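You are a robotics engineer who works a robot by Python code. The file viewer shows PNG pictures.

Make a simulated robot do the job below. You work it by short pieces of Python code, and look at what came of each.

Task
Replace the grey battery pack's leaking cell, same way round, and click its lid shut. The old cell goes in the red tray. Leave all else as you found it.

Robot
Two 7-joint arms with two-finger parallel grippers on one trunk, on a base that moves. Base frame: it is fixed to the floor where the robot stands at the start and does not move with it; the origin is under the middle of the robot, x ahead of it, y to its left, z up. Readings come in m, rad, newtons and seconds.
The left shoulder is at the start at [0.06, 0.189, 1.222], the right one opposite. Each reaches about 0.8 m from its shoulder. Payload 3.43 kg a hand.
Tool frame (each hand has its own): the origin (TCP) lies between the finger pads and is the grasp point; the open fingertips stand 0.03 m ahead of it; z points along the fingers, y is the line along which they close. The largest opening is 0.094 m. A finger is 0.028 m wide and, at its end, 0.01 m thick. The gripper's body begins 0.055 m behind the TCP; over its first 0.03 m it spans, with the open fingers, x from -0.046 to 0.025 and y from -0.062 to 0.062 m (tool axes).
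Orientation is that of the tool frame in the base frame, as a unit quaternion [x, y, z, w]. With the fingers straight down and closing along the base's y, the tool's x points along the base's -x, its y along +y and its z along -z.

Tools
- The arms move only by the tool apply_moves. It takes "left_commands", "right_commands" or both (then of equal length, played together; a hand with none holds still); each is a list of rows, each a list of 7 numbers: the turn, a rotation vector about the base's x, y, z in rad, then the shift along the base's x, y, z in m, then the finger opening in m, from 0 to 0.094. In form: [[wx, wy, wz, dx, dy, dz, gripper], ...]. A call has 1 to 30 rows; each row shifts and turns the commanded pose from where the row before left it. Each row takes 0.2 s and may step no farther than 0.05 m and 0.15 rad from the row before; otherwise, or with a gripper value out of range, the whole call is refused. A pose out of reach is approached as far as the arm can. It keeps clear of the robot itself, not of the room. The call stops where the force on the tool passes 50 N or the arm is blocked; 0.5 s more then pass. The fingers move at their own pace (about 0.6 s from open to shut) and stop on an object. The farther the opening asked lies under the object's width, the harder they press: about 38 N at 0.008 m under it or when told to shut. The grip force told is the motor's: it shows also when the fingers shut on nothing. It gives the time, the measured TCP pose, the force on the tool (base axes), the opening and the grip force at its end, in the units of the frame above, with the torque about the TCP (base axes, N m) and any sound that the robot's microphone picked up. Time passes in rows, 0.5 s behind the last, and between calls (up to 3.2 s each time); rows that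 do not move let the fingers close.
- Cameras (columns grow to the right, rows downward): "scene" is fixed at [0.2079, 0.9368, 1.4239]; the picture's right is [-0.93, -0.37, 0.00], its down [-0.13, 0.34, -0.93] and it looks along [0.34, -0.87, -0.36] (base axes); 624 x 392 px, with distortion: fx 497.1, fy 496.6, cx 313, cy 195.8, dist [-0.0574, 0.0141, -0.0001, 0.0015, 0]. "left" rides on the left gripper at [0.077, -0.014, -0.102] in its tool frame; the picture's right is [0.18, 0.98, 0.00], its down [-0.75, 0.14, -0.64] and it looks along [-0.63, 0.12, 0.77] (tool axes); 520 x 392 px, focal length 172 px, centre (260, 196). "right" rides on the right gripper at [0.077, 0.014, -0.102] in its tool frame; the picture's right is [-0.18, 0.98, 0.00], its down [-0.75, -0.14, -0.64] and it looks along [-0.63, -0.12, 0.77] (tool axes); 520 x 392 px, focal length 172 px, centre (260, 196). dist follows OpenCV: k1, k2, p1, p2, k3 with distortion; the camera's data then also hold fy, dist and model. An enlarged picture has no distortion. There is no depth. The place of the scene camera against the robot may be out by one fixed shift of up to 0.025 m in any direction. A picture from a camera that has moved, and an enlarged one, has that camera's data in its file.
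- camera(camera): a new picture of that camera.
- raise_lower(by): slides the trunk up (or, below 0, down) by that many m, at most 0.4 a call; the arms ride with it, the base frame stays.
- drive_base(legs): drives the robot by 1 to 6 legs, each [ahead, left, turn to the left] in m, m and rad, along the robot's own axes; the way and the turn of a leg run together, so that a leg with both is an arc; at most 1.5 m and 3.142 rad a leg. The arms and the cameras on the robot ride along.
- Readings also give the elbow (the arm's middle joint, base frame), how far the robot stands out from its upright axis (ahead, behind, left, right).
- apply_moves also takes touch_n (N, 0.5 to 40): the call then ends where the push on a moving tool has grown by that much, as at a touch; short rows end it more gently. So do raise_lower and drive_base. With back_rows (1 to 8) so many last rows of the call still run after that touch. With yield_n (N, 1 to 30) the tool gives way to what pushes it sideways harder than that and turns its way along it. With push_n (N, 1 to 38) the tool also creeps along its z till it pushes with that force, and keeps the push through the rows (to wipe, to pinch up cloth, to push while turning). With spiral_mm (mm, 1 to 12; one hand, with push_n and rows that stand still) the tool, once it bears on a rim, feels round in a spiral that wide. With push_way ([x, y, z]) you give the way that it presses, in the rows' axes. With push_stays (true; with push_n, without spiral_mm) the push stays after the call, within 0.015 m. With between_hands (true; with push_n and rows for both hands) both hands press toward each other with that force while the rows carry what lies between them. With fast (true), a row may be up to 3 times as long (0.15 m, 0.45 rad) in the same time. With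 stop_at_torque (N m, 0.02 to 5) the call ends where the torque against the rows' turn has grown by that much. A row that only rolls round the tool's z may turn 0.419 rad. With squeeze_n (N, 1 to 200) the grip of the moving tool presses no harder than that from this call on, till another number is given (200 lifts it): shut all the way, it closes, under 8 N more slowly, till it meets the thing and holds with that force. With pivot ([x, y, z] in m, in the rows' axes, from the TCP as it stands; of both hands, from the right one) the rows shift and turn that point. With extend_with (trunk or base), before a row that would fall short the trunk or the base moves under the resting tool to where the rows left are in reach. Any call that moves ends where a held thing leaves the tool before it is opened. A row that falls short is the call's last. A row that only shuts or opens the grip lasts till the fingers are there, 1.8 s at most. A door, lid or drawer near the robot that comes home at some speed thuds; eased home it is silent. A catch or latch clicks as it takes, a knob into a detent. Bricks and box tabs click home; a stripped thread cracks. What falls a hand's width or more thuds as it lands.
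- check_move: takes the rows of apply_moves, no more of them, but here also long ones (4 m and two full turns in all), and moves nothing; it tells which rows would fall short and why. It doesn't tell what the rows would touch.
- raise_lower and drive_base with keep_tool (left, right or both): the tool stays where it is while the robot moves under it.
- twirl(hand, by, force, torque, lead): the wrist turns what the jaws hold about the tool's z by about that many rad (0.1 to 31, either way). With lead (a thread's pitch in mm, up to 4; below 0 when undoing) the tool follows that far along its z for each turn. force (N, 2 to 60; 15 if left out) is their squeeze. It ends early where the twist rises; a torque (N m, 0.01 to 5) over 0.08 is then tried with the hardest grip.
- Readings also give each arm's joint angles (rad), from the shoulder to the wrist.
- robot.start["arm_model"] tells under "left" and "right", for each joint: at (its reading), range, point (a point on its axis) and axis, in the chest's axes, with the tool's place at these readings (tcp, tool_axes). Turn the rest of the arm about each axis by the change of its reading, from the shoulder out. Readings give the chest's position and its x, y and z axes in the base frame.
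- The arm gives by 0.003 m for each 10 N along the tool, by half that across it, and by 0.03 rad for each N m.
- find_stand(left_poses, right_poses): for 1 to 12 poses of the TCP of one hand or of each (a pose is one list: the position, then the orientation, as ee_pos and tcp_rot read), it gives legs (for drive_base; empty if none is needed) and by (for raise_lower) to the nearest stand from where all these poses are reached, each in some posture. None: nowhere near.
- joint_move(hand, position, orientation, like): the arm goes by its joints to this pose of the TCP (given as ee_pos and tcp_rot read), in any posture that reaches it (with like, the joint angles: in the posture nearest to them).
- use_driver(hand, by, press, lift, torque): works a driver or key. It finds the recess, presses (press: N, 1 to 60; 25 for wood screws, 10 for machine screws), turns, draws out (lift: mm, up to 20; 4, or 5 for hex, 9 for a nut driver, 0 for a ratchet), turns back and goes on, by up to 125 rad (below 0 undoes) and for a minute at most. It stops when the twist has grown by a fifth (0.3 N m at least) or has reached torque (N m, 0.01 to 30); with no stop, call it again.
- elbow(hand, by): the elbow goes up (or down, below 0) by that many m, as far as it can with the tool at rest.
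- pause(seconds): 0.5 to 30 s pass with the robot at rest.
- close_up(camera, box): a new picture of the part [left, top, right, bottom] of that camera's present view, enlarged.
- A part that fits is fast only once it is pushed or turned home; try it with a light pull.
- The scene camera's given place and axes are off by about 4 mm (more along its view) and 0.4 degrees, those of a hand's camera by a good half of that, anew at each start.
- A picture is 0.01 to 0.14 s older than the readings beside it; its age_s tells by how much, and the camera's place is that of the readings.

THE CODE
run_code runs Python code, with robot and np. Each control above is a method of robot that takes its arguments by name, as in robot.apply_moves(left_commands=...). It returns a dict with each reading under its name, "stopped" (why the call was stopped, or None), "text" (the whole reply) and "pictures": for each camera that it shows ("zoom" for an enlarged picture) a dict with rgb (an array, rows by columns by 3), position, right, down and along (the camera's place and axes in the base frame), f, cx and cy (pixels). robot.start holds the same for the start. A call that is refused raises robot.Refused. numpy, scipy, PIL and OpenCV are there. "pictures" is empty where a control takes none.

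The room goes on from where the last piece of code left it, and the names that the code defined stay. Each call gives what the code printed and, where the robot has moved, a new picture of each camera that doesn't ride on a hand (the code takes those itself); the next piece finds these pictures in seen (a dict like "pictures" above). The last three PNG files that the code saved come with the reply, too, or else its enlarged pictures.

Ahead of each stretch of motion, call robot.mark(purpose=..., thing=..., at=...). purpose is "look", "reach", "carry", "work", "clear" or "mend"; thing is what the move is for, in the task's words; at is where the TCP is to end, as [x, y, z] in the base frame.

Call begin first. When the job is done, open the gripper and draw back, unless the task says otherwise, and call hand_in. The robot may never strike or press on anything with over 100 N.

Request:
begin()

```text
The code runs in /workdir/runs/start0.
time: 0.0
left_ee_pos: [0.3569, 0.2644, 0.9895]
left_tcp_rot: [0.0, 1.0, 0.0, -0.001]
left_contact_force: [0.0, -0.5, 1.3]
left_moment: [0.03, 0.0, -0.01]
left_width: 0.0939
left_gripper_force: 0.1
left_joint angles: [0.246, 0.365, 0.501, 2.011, 0.0, 0.265, -0.246]
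left_elbow: [0.2548, 0.2367, 1.4461]
right_ee_pos: [0.3285, -0.1183, 1.0104]
right_tcp_rot: [0.0, 1.0, 0.0, -0.001]
right_contact_force: [0.0, 0.7, -0.4]
right_moment: [0.01, 0.02, -0.01]
right_width: 0.0939
right_gripper_force: 0.0
right_joint angles: [-0.253, 0.284, 0.454, 2.157, 0.0, 0.246, 0.253]
right_elbow: [0.2312, -0.1444, 1.4711]
trunk travel left (down, up): [-0.794, 0.196]
robot x, y, heading: [0.0009, -0.0041, -0.001]
stands out: [0.404, 0.262, 0.325, 0.268]
chest position: [0.0027, 0.0002, 1.2207]
chest axes: [[1.0, 0.0, -0.0013], [0.0, 1.0, -0.0005], [0.0013, 0.0005, 1.0]]
at 0 s; pictures: scene
```

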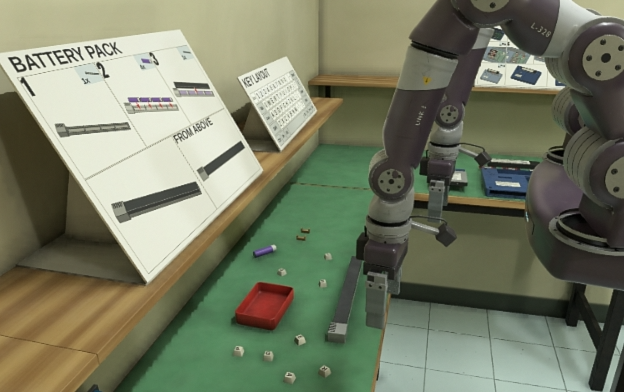

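```python
from PIL import Image
import json
def save(p,name,s=1):
    im=Image.fromarray(np.asarray(p['rgb']).astype('uint8'))
    if s!=1: im=im.resize((int(im.width*s),int(im.height*s)),Image.LANCZOS)
    im.save(name)
print(robot.start.keys())
print(robot.start['arm_model'])
r=robot.close_up(camera='scene',box=[0,20,280,290]); print(r['text']); save(r['pictures']['zoom'],'a.png')
r=robot.close_up(camera='scene',box=[210,215,410,392]); save(r['pictures']['zoom'],'b.png')
print({k:(v if k!='rgb' else v.shape) for k,v in r['pictures']['zoom'].items()})
r=robot.camera(camera='left'); save(r['pictures']['left'],'c.png',2)
print({k:(v if k!='rgb' else v.shape) for k,v in r['pictures']['left'].items()})
```

```text
dict_keys(['stopped', 'text', 'time', 'left_ee_pos', 'left_tcp_rot', 'left_contact_force', 'left_moment', 'left_width', 'left_gripper_force', 'left_joint angles', 'left_elbow', 'right_ee_pos', 'right_tcp_rot', 'right_contact_force', 'right_moment', 'right_width', 'right_gripper_force', 'right_joint angles', 'right_elbow', 'trunk travel left (down, up)', 'robot x, y, heading', 'stands out', 'chest position', 'chest axes', 'pictures', 'arm_model'])
{'left': {'at': [0.24627, 0.36408, 0.50143, 2.01044, 0.00052, 0.26529, -0.24679], 'range': [[-2.25147, 2.25147], [-0.31416, 2.70526], [-0.45379, 1.65806], [0.03491, 2.56563], [-2.86234, 2.86234], [-2.00713, 0.95993], [-3.00197, 3.00197]], 'point': [[0.0585, 0.1883, -0.0994], [0.0584, 0.1883, 0.0006], [0.113, 0.202, 0.149], [0.252, 0.2369, 0.2257], [0.3066, 0.2506, 0.1514], [0.3536, 0.2625, -0.0261], [0.3537, 0.2625, -0.0961]], 'axis': [[-0.0013, -0.0005, 1.0], [-0.2437, 0.9699, 0.0001], [-0.2437, 0.9699, 0.0001], [-0.2437, 0.9699, 0.0001], [-0.2558, -0.0644, 0.9646], [-0.2442, 0.9697, 0.0], [-0.0015, -0.0004, 1.0]], 'slides':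 [False, False, False, False, False, False, False], 'tcp': [0.3539, 0.2625, -0.2311], 'tool_axes': [[-1.0, 0.0, -0.0015], [0.0, 1.0, 0.0004], [0.0015, 0.0004, -1.0]]}, 'right': {'at': [-0.25342, 0.28414, 0.45344, 2.15793, -0.00035, 0.24574, 0.25377], 'range': [[-2.25147, 2.25147], [-0.31416, 2.70526], [-0.45379, 1.65806], [0.03491, 2.56563], [-2.86234, 2.86234], [-2.00713, 0.95993], [-3.00197, 3.00197]], 'point': [[0.0585, -0.1893, -0.0996], [0.0584, -0.1894, 0.0004], [0.1013, -0.1783, 0.1528], [0.2294, -0.1451, 0.2472], [0.2824, -0.1314, 0.1718], [0.3261, -0.12, -0.0065], [0.3262, -0.12, -0.0765]], 'axis': [[0.0013, 0.0005, -1.0], [-0.2508, 0.968, 0.0001], [-0.2508, 0.968, 0.0001], [-0.2508, 0.968, 0.0001], [0.2371, 0.0615, -0.9695], [-0.2511, 0.968, 0.0], [0.0017, 0.0005, -1.0]], 'slides': [False, False, False, False, False, False, False], 'tcp': [0.3264, -0.1199, -0.2115], 'tool_axes': [[-1.0, 0.0, -0.0017], [0.0, 1.0, 0.0005], [0.0017, 0.0005, -1.0]]}}
1.40 times; it has an f, cx and cy of its own
{'position': array([0.2079, 0.9368, 1.4239]), 'right': array([-0.9291, -0.3699,  0.    ]), 'down': array([-0.1346,  0.338 , -0.9315]), 'along': array([ 0.3445, -0.8654, -0.3638]), 'f': 1075.3, 'cx': 319.0, 'cy': -41.6, 'age_s': 0.041, 'rgb': (388, 624, 3)}
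{'position': array([0.2797, 0.2494, 1.0913]), 'right': array([-1.854e-01,  9.827e-01, -5.000e-04]), 'down': array([0.7531, 0.1424, 0.6423]), 'along': array([ 0.6312,  0.1188, -0.7665]), 'f': 172.2, 'cx': 260.0, 'cy': 196.0, 'age_s': 0.055, 'rgb': (392, 520, 3)}
at 0 s; pictures: a.png, b.png, c.png
```

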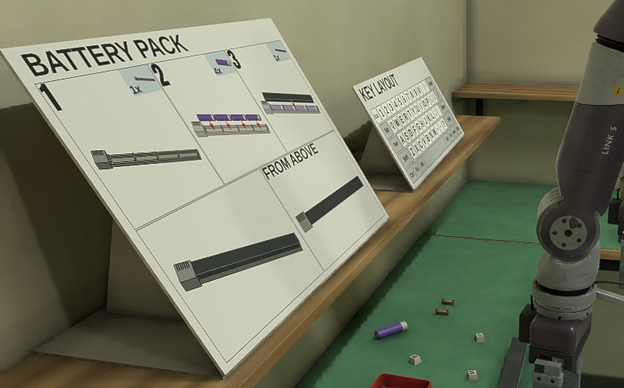

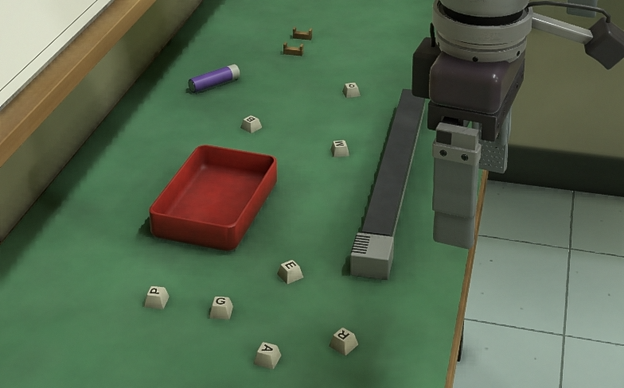

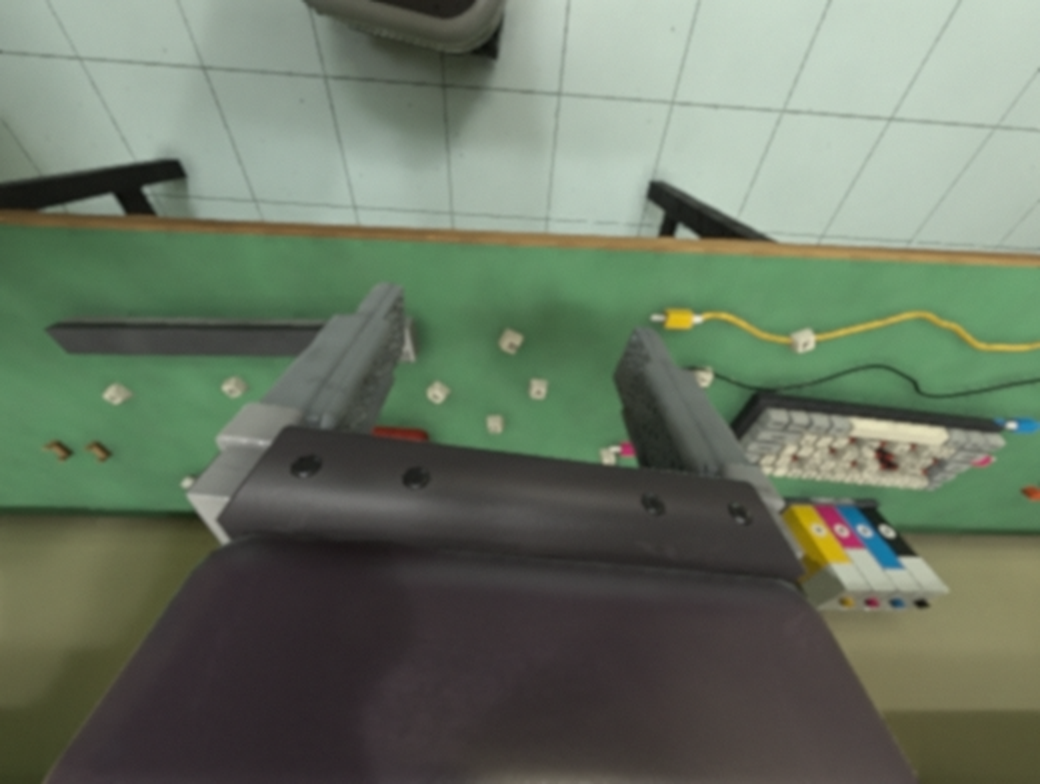

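```python
r=robot.close_up(camera='scene',box=[110,45,230,125]); save(r['pictures']['zoom'],'a.png',1.6)
r=robot.close_up(camera='scene',box=[45,105,145,155]); save(r['pictures']['zoom'],'b.png',1.6)
r=robot.camera(camera='right'); save(r['pictures']['right'],'c.png',2); R0=r['pictures']['right']
L0=robot.camera(camera='left')['pictures']['left']
S0=robot.camera(camera='scene')['pictures']['scene']
print({k:(v if k!='rgb' else v.shape) for k,v in R0.items()})
print({k:(v if k!='rgb' else v.shape) for k,v in S0.items()})
```

```text
{'position': array([ 0.2513, -0.1035,  1.1117]), 'right': array([1.849e-01, 9.827e-01, 3.000e-04]), 'down': array([ 0.7541, -0.142 ,  0.6411]), 'along': array([ 0.6302, -0.1183, -0.7674]), 'f': 172.2, 'cx': 260.0, 'cy': 196.0, 'age_s': 0.052, 'rgb': (392, 520, 3)}
{'position': array([0.2079, 0.9368, 1.4239]), 'right': array([-0.9291, -0.3699,  0.    ]), 'down': array([-0.1346,  0.338 , -0.9315]), 'along': array([ 0.3445, -0.8654, -0.3638]), 'f': 497.1, 'cx': 313.0, 'cy': 195.8, 'fy': 496.6, 'dist': array([-0.0574,  0.0141, -0.0001,  0.0015,  0.    ]), 'model': 'radial', 'age_s': 0.041, 'rgb': (392, 624, 3)}
at 0 s; pictures: a.png, b.png, c.png
```

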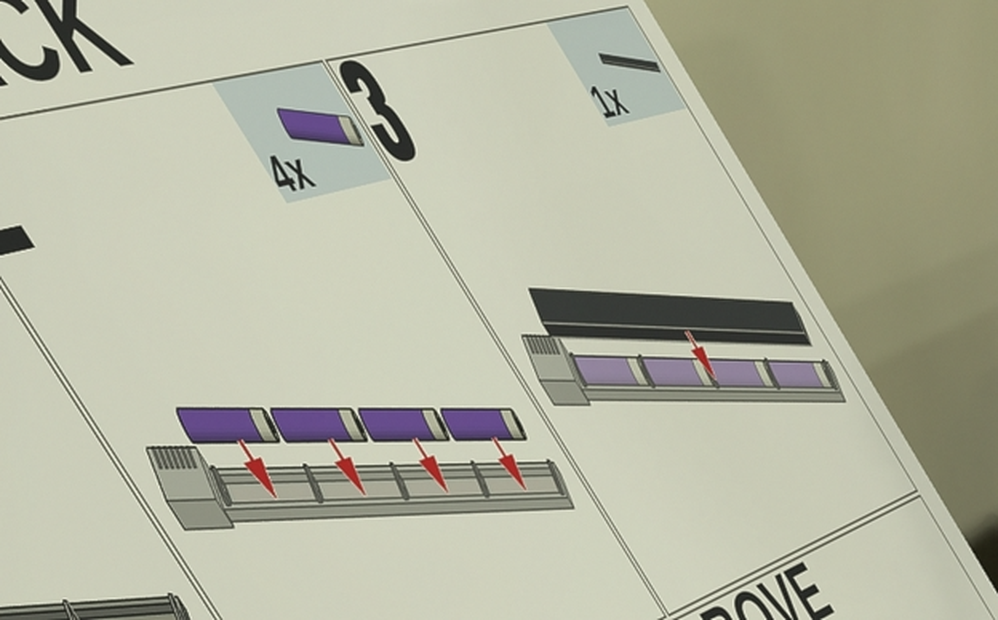

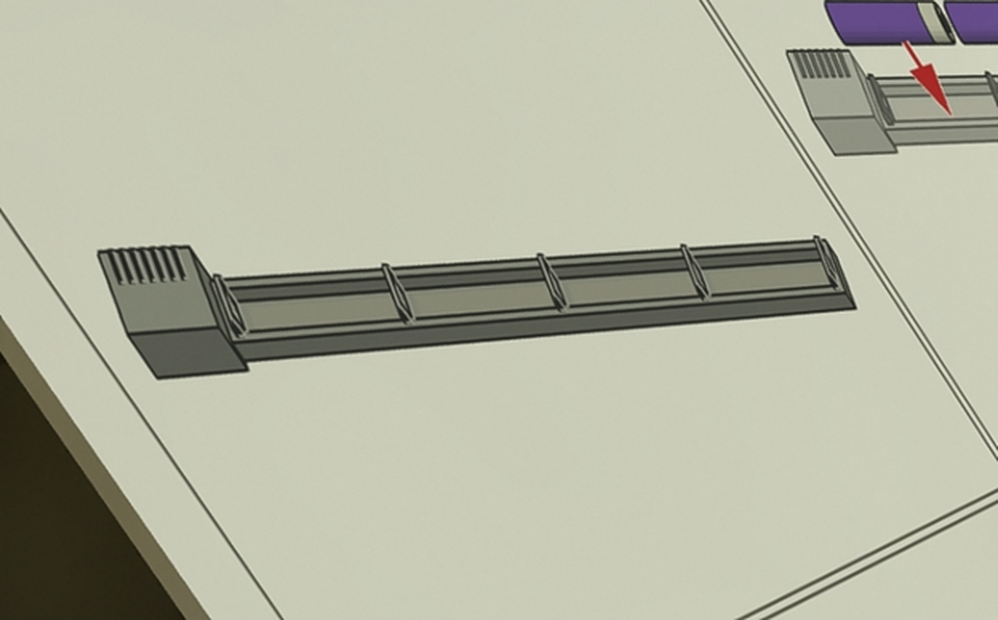

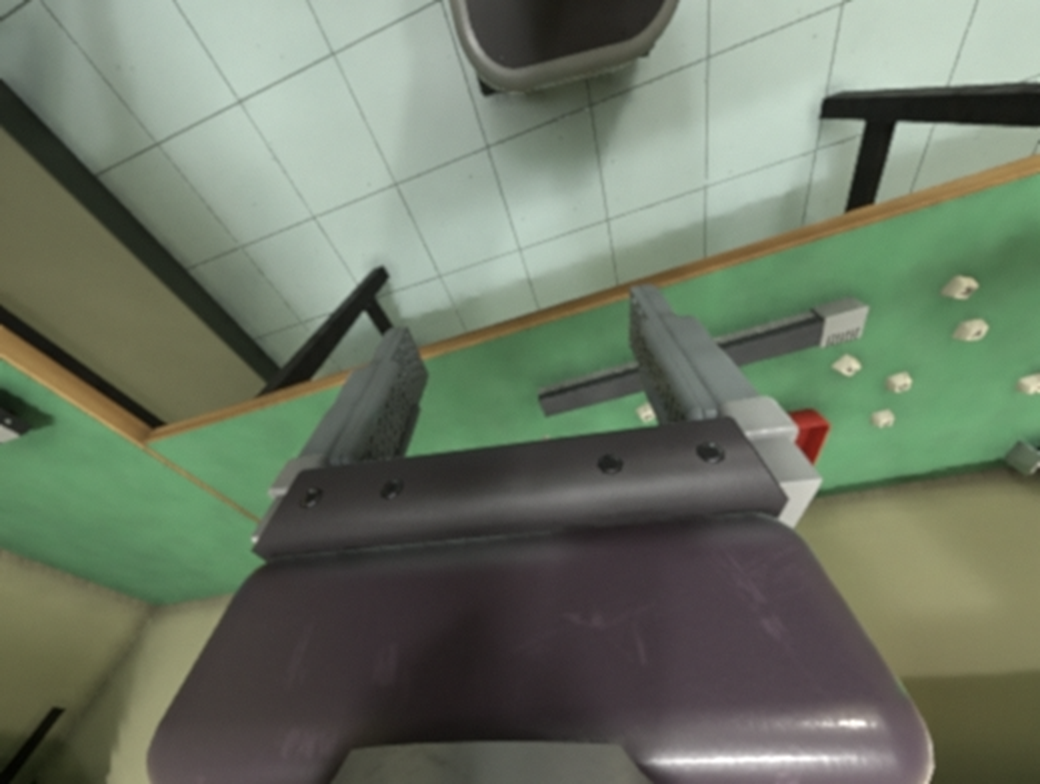

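```python
r=robot.close_up(camera='scene',box=[300,290,380,350]); Z1=r['pictures']['zoom']; save(Z1,'a.png',1.6)
r=robot.close_up(camera='scene',box=[315,245,385,295]); Z2=r['pictures']['zoom']; save(Z2,'b.png',1.6)
r=robot.close_up(camera='scene',box=[100,130,260,235]); save(r['pictures']['zoom'],'c.png',1.6)
print(Z1['rgb'].shape,Z2['rgb'].shape)
```

```text
(388, 624, 3) (388, 624, 3)
at 0 s; pictures: a.png, b.png, c.png
```

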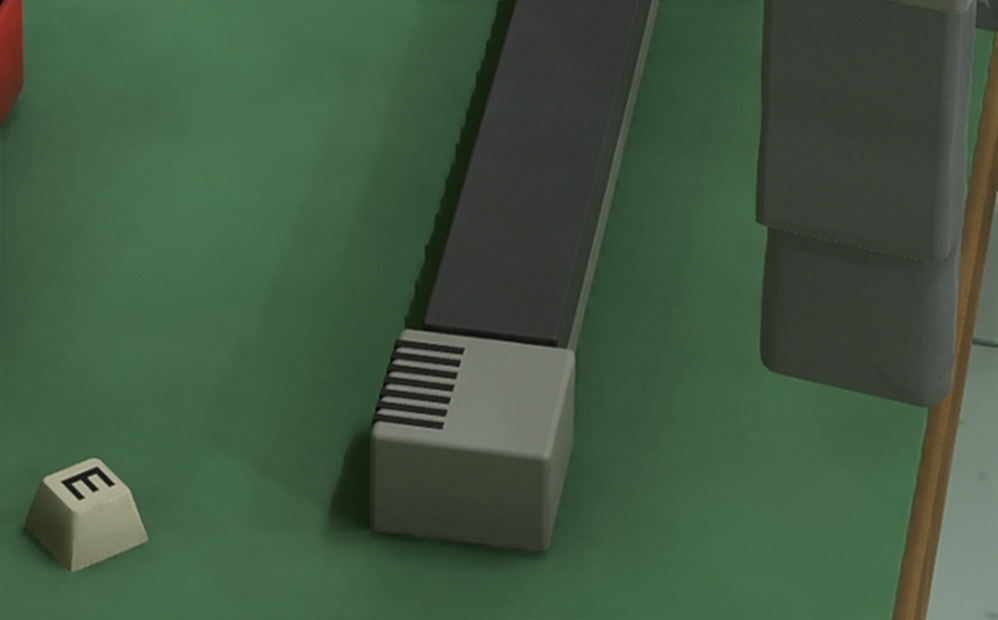

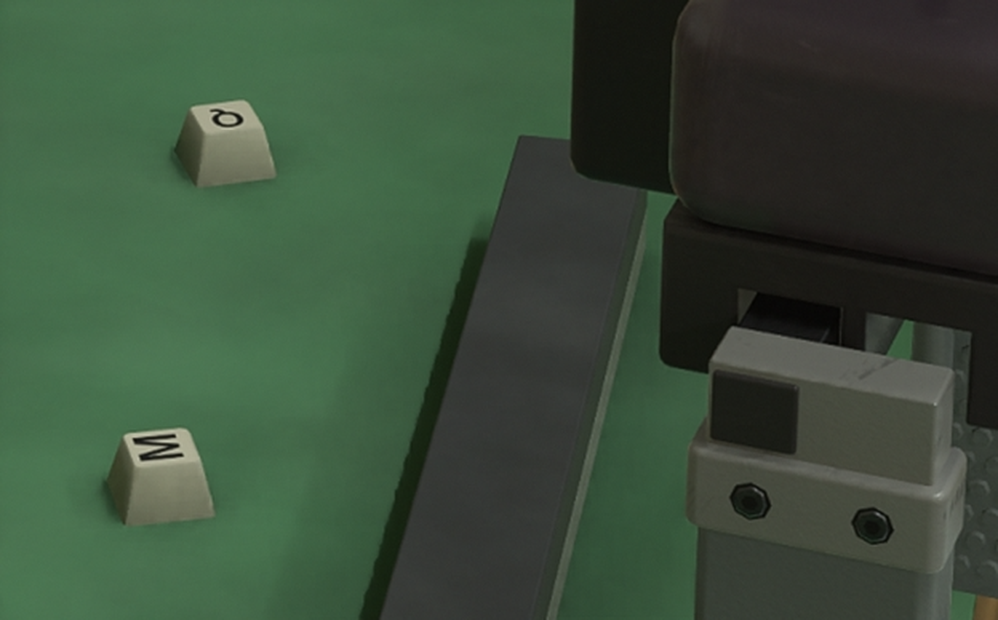

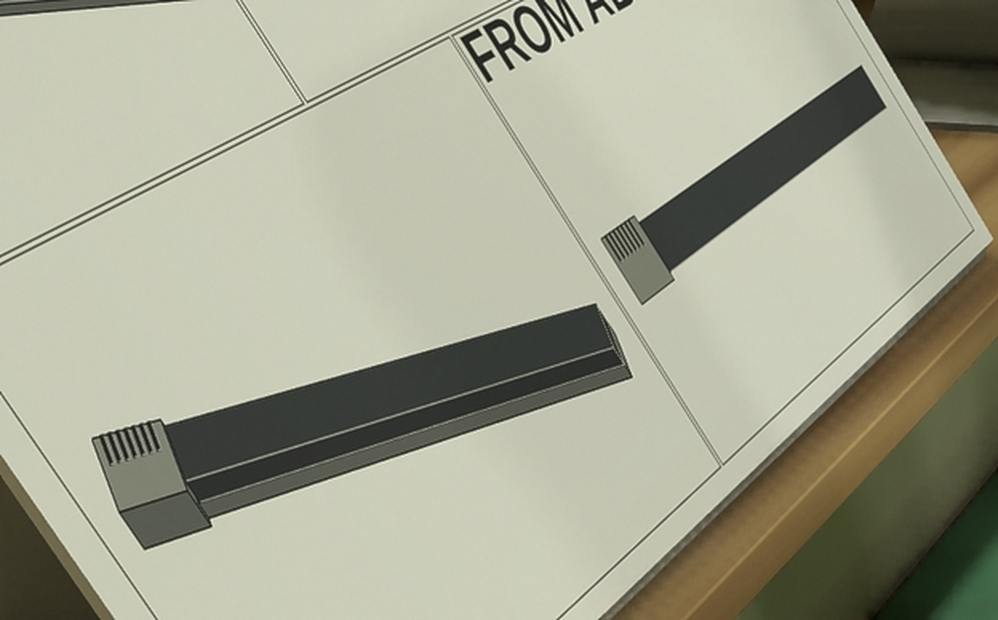

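```python
import cv2
from scipy.spatial.transform import Rotation as Rot
np.set_printoptions(precision=4,suppress=True,linewidth=150)
def ray(p,u,v):
    if 'dist' in p:
        K=np.array([[p['f'],0,p['cx']],[0,p.get('fy',p['f']),p['cy']],[0,0,1]])
        x,y=cv2.undistortPoints(np.array([[[u,v]]],float),K,np.array(p['dist'])).ravel()
    else:
        x=(u-p['cx'])/p['f']; y=(v-p['cy'])/p['f']
    d=np.array(p['along'])+x*np.array(p['right'])+y*np.array(p['down'])
    return np.array(p['position']),d/np.linalg.norm(d)
def onz(p,u,v,z):
    o,d=ray(p,u,v); return o+d*(z-o[2])/d[2]
def proj(p,X):
    d=np.array(X)-np.array(p['position'])
    z=d@p['along']; return np.array([p['cx']+p['f']*(d@p['right'])/z,p['cy']+p['f']*(d@p['down'])/z])
def tri(*obs):
    A=np.zeros((3,3));b=np.zeros(3);rs=[]
    for p,u,v in obs:
        o,d=ray(p,u,v);M=np.eye(3)-np.outer(d,d);A+=M;b+=M@o;rs.append((o,M))
    X=np.linalg.solve(A,b)
    return X,[round(float(np.linalg.norm(M@(X-o))),4) for o,M in rs]
def zoom(cam,box,name=None,s=1.6):
    z=robot.close_up(camera=cam,box=[int(b) for b in box])['pictures']['zoom']
    if name: save(z,name,s)
    return z
ZR1=zoom('right',[390,125,510,215],'a.png',2)
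ZR2=zoom('right',[255,160,345,228],'b.png',2)
ZL1=zoom('left',[10,140,150,250],'c.png',2)
print(ZR1['rgb'].shape)
```

```text
(392, 520, 3)
at 0 s; pictures: a.png, b.png, c.png
```

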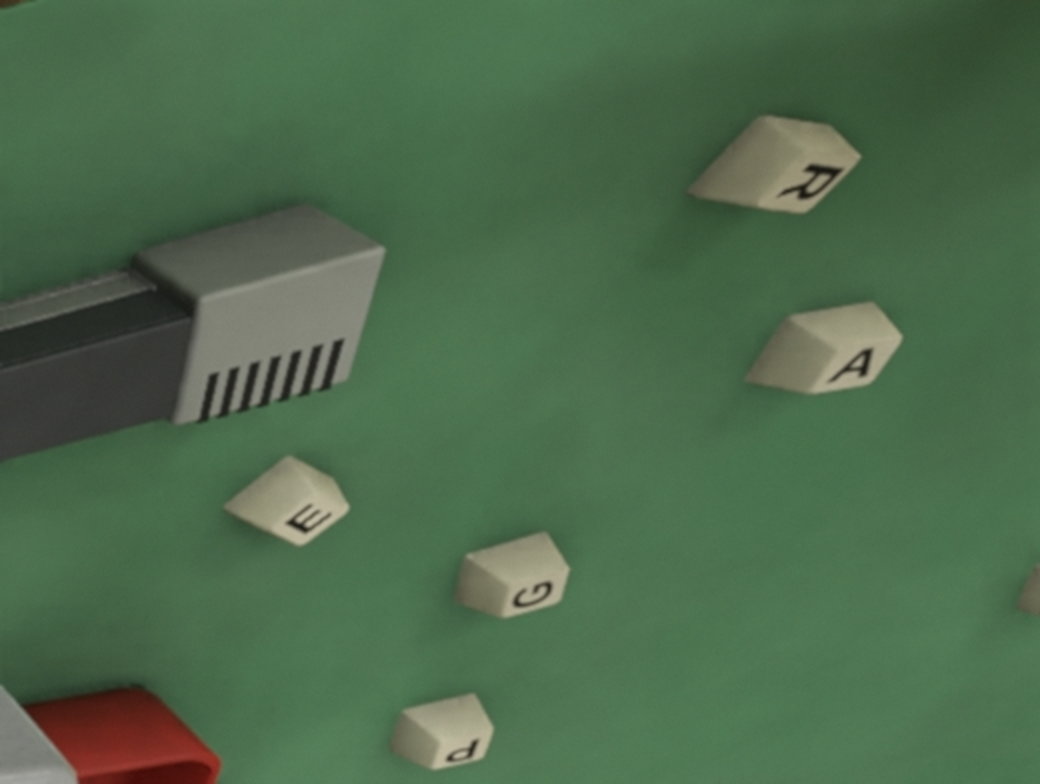

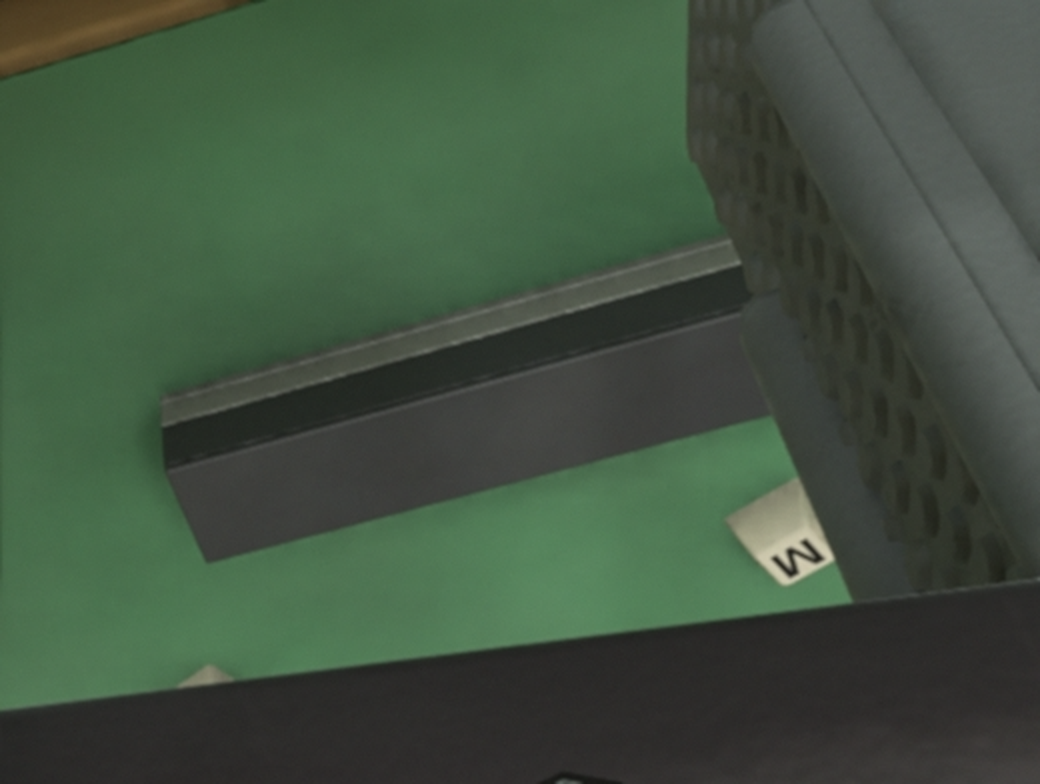

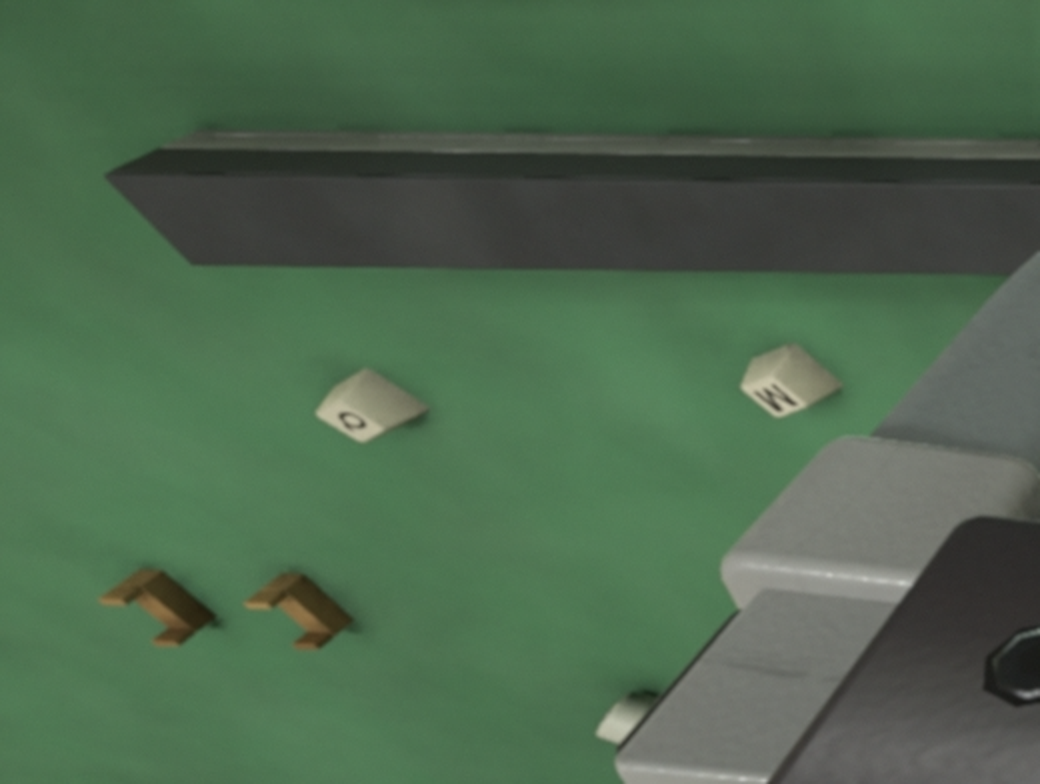

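```python
ZL2=zoom('left',[190,140,290,228],'a.png',2)
ZS3=zoom('scene',[225,325,345,392],'b.png',1.6)
ZS4=zoom('scene',[240,218,320,268],'c.png',1.6)
h=lambda p,u,v,s=2:(p,(u+.5)/s-.5,(v+.5)/s-.5)
print('lid end near top',tri(h(ZR2,168,470),h(ZL1,106,176)))
print('lid end far top',tri(h(ZR2,208,562),h(ZL1,192,265)))
print('lid end near bottom',tri(h(ZR2,162,427),h(ZL1,160,148)))
print('base end near bottom',tri(h(ZR2,161,396),h(ZL1,203,130)))
print('M',tri(h(ZR2,797,560),h(ZL1,775,398)))
print('lid end far top +scene',tri(h(ZR2,208,562),h(ZL1,192,265),h(Z2,520,136,1.6)))
print('M+scene',tri(h(ZR2,797,560),h(ZL1,775,398),h(Z2,158,446,1.6)))
```

```text
lid end near top (array([ 0.5037, -0.1296,  0.8266]), [0.0008, 0.0008])
lid end far top (array([ 0.5292, -0.1254,  0.8268]), [0.0007, 0.0007])
lid end near bottom (array([ 0.5038, -0.1302,  0.8131]), [0.0005, 0.0005])
base end near bottom (array([ 0.5043, -0.1301,  0.8028]), [0.0004, 0.0004])
M (array([ 0.5636, -0.0056,  0.8136]), [0.0003, 0.0003])
lid end far top +scene (array([ 0.5271, -0.1247,  0.8292]), [0.001, 0.002, 0.0016])
M+scene (array([ 0.5608, -0.0056,  0.8163]), [0.0009, 0.0021, 0.0016])
at 0 s; pictures: a.png, b.png, c.png
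```

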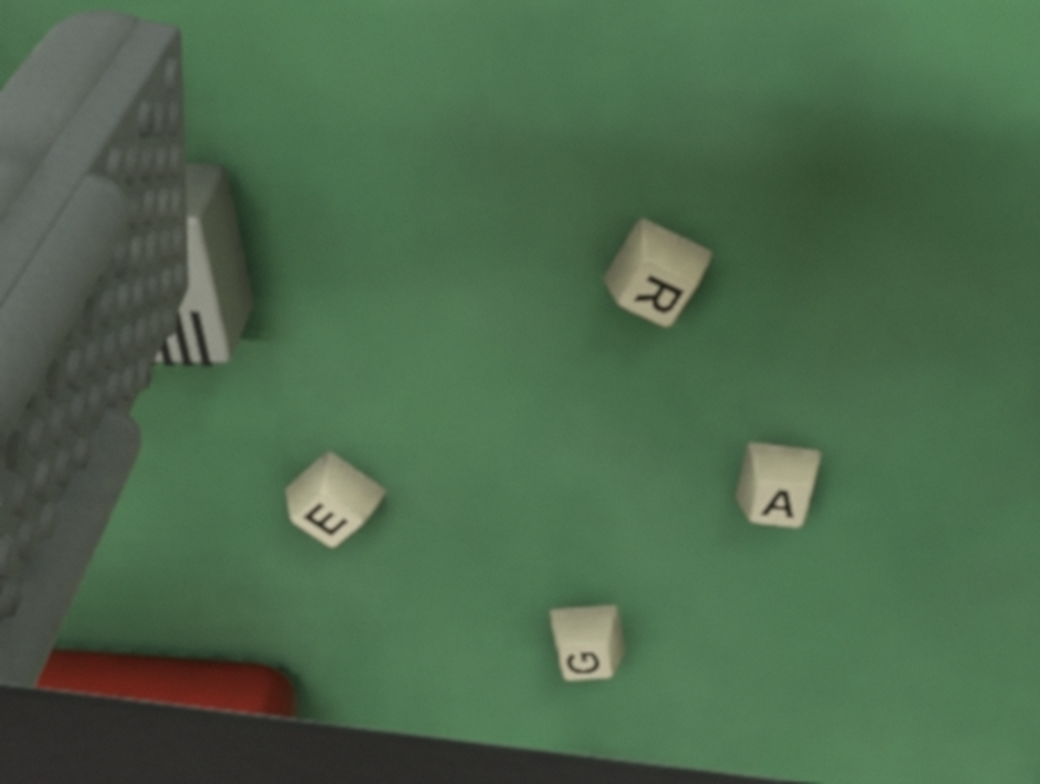

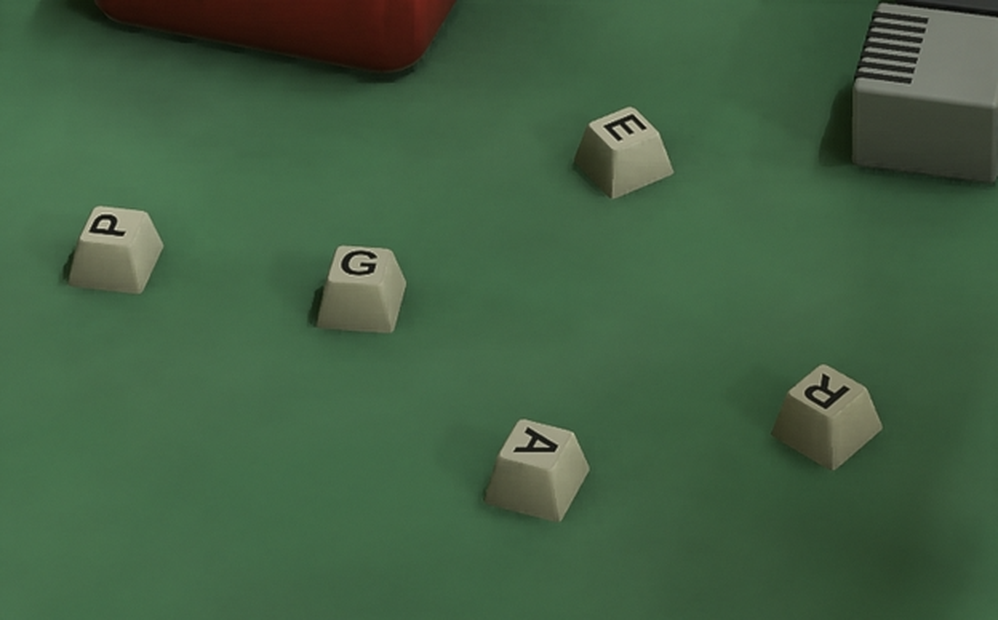

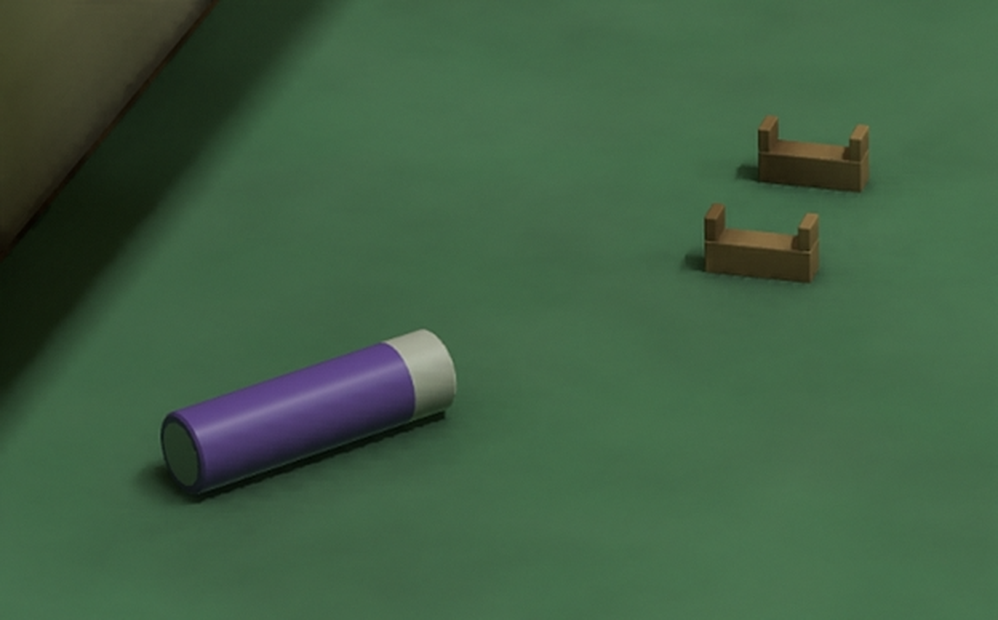

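```python
pts={}
def T(n,a,b,sc=None):
    X,e=tri(a,b); print(n,X,e)
    if sc: pts[n]=(X,sc)
T('R',h(ZR1,812,181),h(ZL2,659,295),h(ZS3,826,390,1.6))
T('A',h(ZR1,853,365),h(ZL2,779,504),h(ZS3,536,441,1.6))
T('G',h(ZR1,532,594),h(ZL2,583,662),h(ZS3,359,263,1.6))
T('E',h(ZR1,309,518),h(ZL2,326,519),h(ZS3,624,127,1.6))
T('head near top +y',h(ZR1,386,249),h(ZL2,198,217),h(Z1,550,459,1.6))
T('head far top +y',h(ZR1,347,381),h(ZL2,229,362),h(Z1,370,433,1.6))
T('head near bot +y',h(ZR1,312,203),h(ZL2,224,166),h(Z1,549,552,1.6))
T('lid far',h(ZR2,208,562),h(ZL1,192,265),h(Z2,520,136,1.6))
T('M',h(ZR2,797,560),h(ZL1,775,398),h(Z2,158,446,1.6))
from scipy.optimize import least_squares
def corr(p,x):
    q=dict(p);R=Rot.from_rotvec(x[3:6]);q['position']=np.array(p['position'])+x[:3]
    for k in('right','down','along'):q[k]=R.apply(np.array(p[k]))
    return q
def res(x):
    r=[]
    for n,(X,(p,u,v)) in pts.items():
        o,d=ray(corr(p,x),u,v); r+=list(np.cross(X-o,d)/0.001)
    return np.r_[r,x[:3]/0.015,x[3:]/0.007]
SC=least_squares(res,np.zeros(6)).x; print(SC,res(SC))
cs=lambda p:corr(p,SC)
def oz(p,u,v,z,s=2): return onz(*h(p,u,v,s),z)
for n,uv in dict(a=(199,298),b=(386,249),c=(347,381),d=(172,424)).items(): print('head',n,oz(ZR1,*uv,0.829))
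print('lid',oz(ZR1,188,318,0.8267), oz(cs(Z1),426,322,0.8267,1.6),oz(cs(Z1),557,341,0.8267,1.6))
print('cell',oz(cs(ZS4),181,452,0.812,1.6),oz(cs(ZS4),436,369,0.812,1.6))
print('cradle',oz(cs(ZS4),706,272,0.803,1.6),oz(cs(ZS4),812,281,0.803,1.6),oz(cs(ZS4),759,181,0.803,1.6),oz(cs(ZS4),863,190,0.803,1.6))
print('Q',oz(cs(Z2),227,117,0.8136,1.6),'P',oz(cs(ZS3),108,224,0.8136,1.6))
ZS5=zoom('scene',[220,275,310,335],'a.png',1.6)
ZS6=zoom('scene',[130,130,430,392],'b.png',1.6)
```

```text
R [0.4556 0.2738 0.8114] [0.0, 0.0]
A [0.5083 0.312  0.8108] [0.0001, 0.0001]
G [0.5695 0.2733 0.8117] [0.0003, 0.0003]
E [0.5318 0.2059 0.8121] [0.0003, 0.0003]
head near top +y [0.4474 0.1803 0.8237] [0.0003, 0.0003]
head far top +y [0.481  0.1862 0.8239] [0.0001, 0.0001]
head near bot +y [0.4471 0.1804 0.8025] [0.0001, 0.0001]
lid far [ 0.5292 -0.1254  0.8268] [0.0007, 0.0007]
M [ 0.5636 -0.0056  0.8136] [0.0003, 0.0003]
[ 0.0034  0.0116  0.0044  0.0011  0.0007 -0.003 ] [-0.3569 -0.11   -0.0211 -0.9798 -0.1133 -0.3546  0.0927  0.2047 -0.1702  0.3636 -0.098   0.3072  0.4687  0.2618 -0.1495  0.1617 -0.2406  0.3755
  0.5659  0.3583 -0.2264 -0.3211 -0.1779  0.1479 -0.0266 -0.0541  0.0687  0.2248  0.771   0.2941  0.1547  0.0975 -0.4309]
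head a [0.449  0.1417 0.829 ]
head b [0.4441 0.1752 0.829 ]
head c [0.4768 0.1809 0.829 ]
head d [0.4817 0.1474 0.829 ]
lid [0.4553 0.1432 0.8267] [0.4819 0.1529 0.8267] [0.456  0.1493 0.8267]
cell [ 0.7768 -0.0668  0.812 ] [ 0.7432 -0.1208  0.812 ]
cradle [ 0.7145 -0.2021  0.803 ] [ 0.6904 -0.2067  0.803 ] [ 0.7218 -0.2505  0.803 ] [ 0.6973 -0.2549  0.803 ]
Q [ 0.5965 -0.1349  0.8136] P [0.6279 0.2846 0.8136]
at 0 s; pictures: a.png, b.png
```

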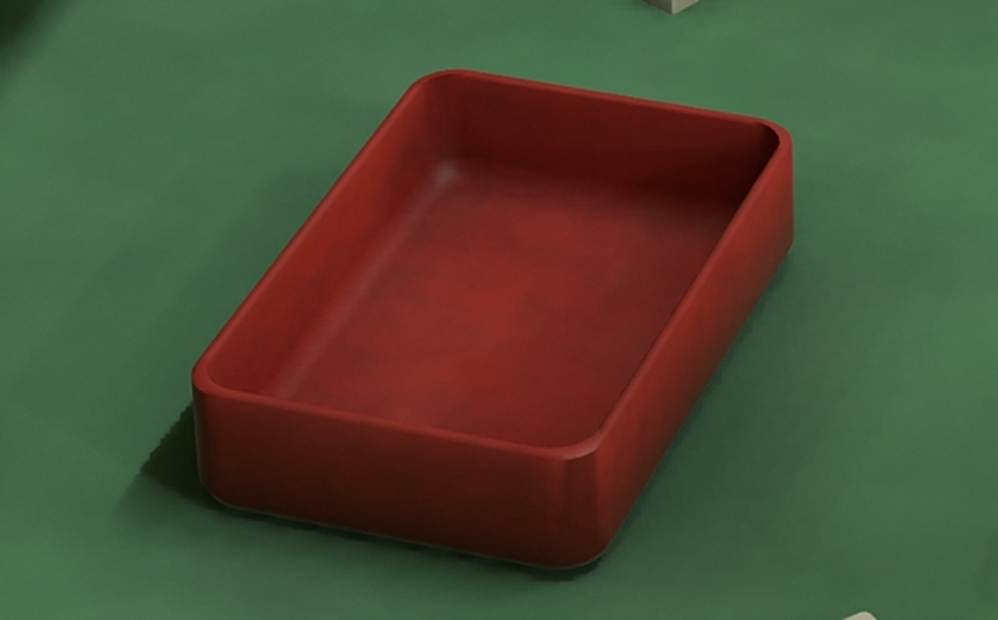

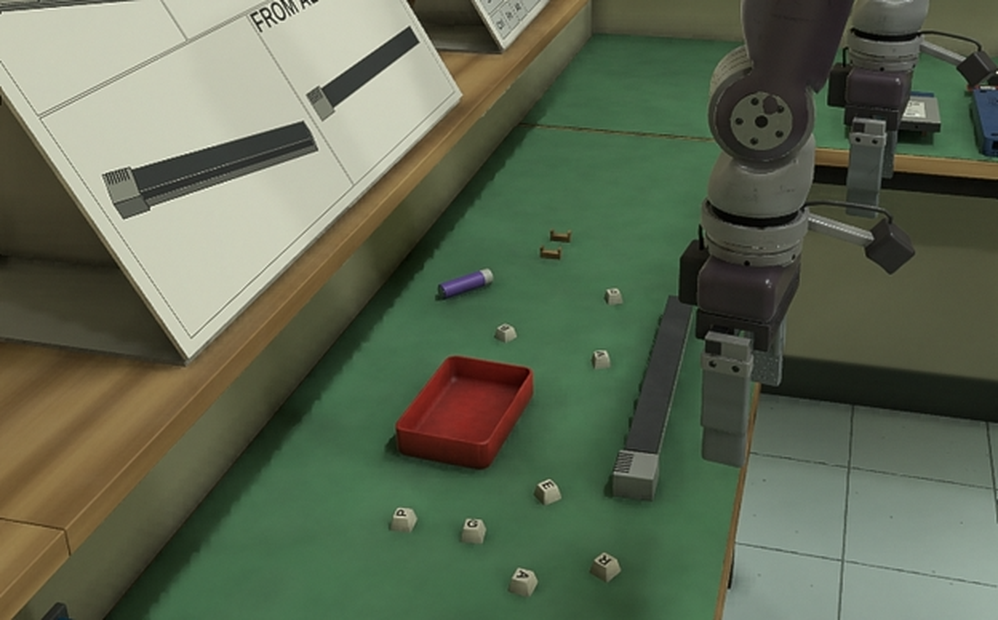

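```python
print('back edge',oz(cs(ZS6),525,125,0.802,1.6),oz(cs(ZS6),110,615,0.802,1.6),oz(cs(ZS6),593,35,0.802,1.6))
print('front edge',oz(cs(ZS6),757,395,0.802,1.6),oz(cs(ZS6),720,615,0.802,1.6))
for z in (0.95,1.0,1.05,1.1,1.15): print('shelf',z,oz(cs(ZS6),68,533,z,1.6),oz(cs(ZS6),560,10,z,1.6))
print('tray bottom',oz(cs(ZS5),590,572,0.802,1.6),oz(cs(ZS5),198,500,0.802,1.6),oz(cs(ZS5),797,240,0.802,1.6))
for z in (0.825,0.83):print('tray top',oz(cs(ZS5),592,462,z,1.6),oz(cs(ZS5),183,388,z,1.6),oz(cs(ZS5),799,124,z,1.6),oz(cs(ZS5),428,64,z,1.6))
print('key B',oz(cs(ZS6),506,329,0.8125,1.6))
zoom('scene',[260,70,400,160],'a.png',1.6)
zoom('scene',[0,240,240,392],'b.png',1.6)
zoom('scene',[420,30,620,210],'c.png',1.6)
```

```text
back edge [ 0.9256 -0.6289  0.802 ] [0.7783 0.4509 0.802 ] [ 1.015  -1.1654  0.802 ]
front edge [ 0.4036 -0.0093  0.802 ] [0.3609 0.2861 0.802 ]
shelf 0.95 [0.7179 0.5234 0.95  ] [ 0.9312 -0.7903  0.95  ]
shelf 1.0 [0.6649 0.5678 1.    ] [ 0.856  -0.6086  1.    ]
shelf 1.05 [0.612  0.6122 1.05  ] [ 0.7807 -0.4268  1.05  ]
shelf 1.1 [0.559  0.6567 1.1   ] [ 0.7054 -0.2451  1.1   ]
shelf 1.15 [0.5061 0.7011 1.15  ] [ 0.6302 -0.0633  1.15  ]
tray bottom [0.5949 0.1949 0.802 ] [0.6796 0.2028 0.802 ] [0.604  0.0707 0.802 ]
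tray top [0.5958 0.1905 0.825 ] [0.6841 0.1983 0.825 ] [0.6077 0.0605 0.825 ] [0.6959 0.0682 0.825 ]
tray top [0.5926 0.1968 0.83  ] [0.6802 0.2045 0.83  ] [0.6044 0.0679 0.83  ] [0.6919 0.0755 0.83  ]
key B [ 0.6753 -0.0187  0.8125]
at 0 s; pictures: a.png, b.png, c.png
```

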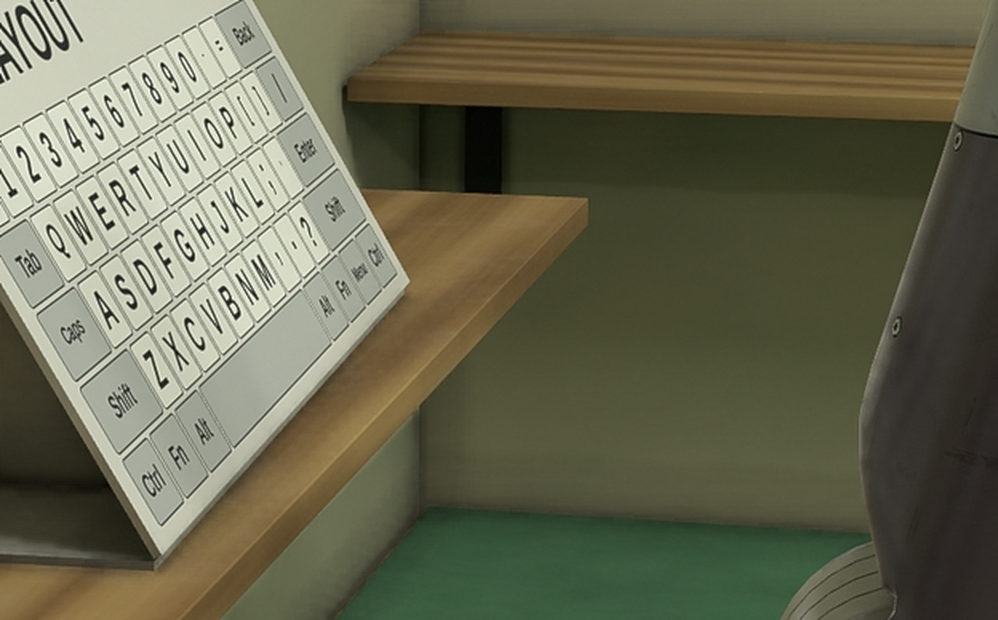

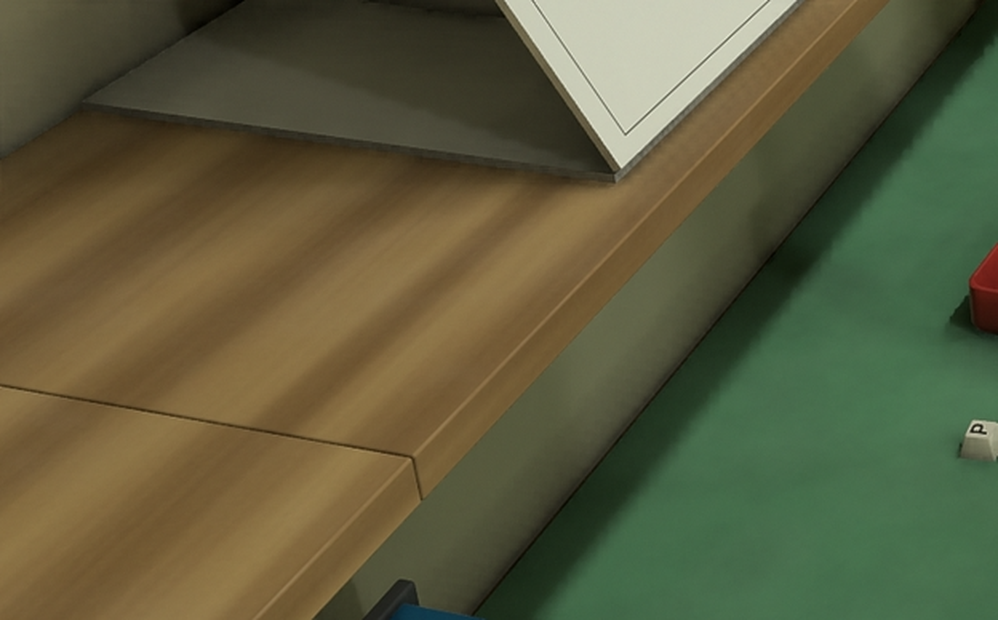

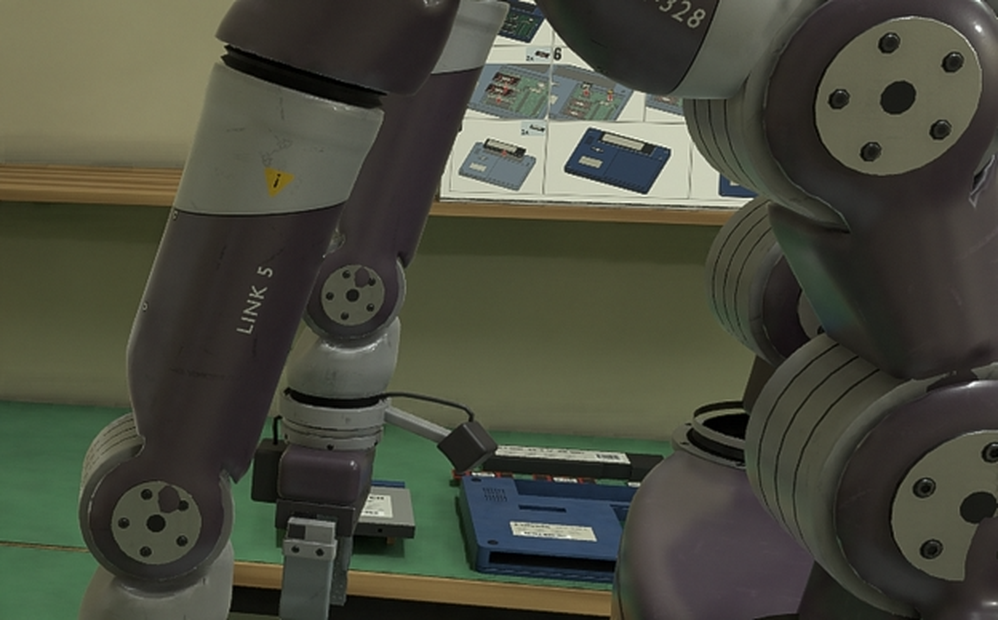

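```python
Zb=cs(zoom('scene',[0,240,240,392]))
Za=cs(zoom('scene',[260,70,400,160]))
e=np.array([0.9256-0.7783,-0.6289-0.4509,0]);e/=np.linalg.norm(e);nW=np.array([-e[1],e[0],0]);dW=nW@[0.7783,0.4509,0]
print(nW,dW)
for off in (0,0.02):
    o,d=ray(*h(Zb,2,158,1.6));X=o+d*(dW+off-nW@o)/(nW@d);print(X)
    a=oz(Zb,412,457,X[2],1.6);b=oz(Za,588,198,X[2],1.6);print(a,b,nW@a,nW@b)
    o,d=ray(*h(Zb,422,500,1.6));print('under',o+d*(nW@a-nW@o)/(nW@d))
print('cell depth',nW@[0.76,-0.094,0],'tray',nW@[0.643,0.135,0], 'pack',nW@[0.5,0,0],'front',nW@[0.4036,-0.009,0])
zoom('scene',[475,145,555,200],'a.png',1.6)
```

```text
[0.9908 0.1352 0.    ] 0.8321026037059828
[0.756  0.6145 1.1208]
[0.5396 0.6744 1.1208] [ 0.7381 -0.6646  1.1208] 0.6257687474693232 0.6414848603840221
under [0.5396 0.674  1.1077]
[0.778  0.601  1.1083]
[0.5528 0.6633 1.1083] [ 0.7594 -0.7298  1.1083] 0.6374250422843504 0.6537766815988639
under [0.5529 0.6629 1.0948]
cell depth 0.7403205742706156 tray 0.6553464049662425 pack 0.4954117331526843 front 0.3986798899253874
at 0 s; pictures: a.png
```

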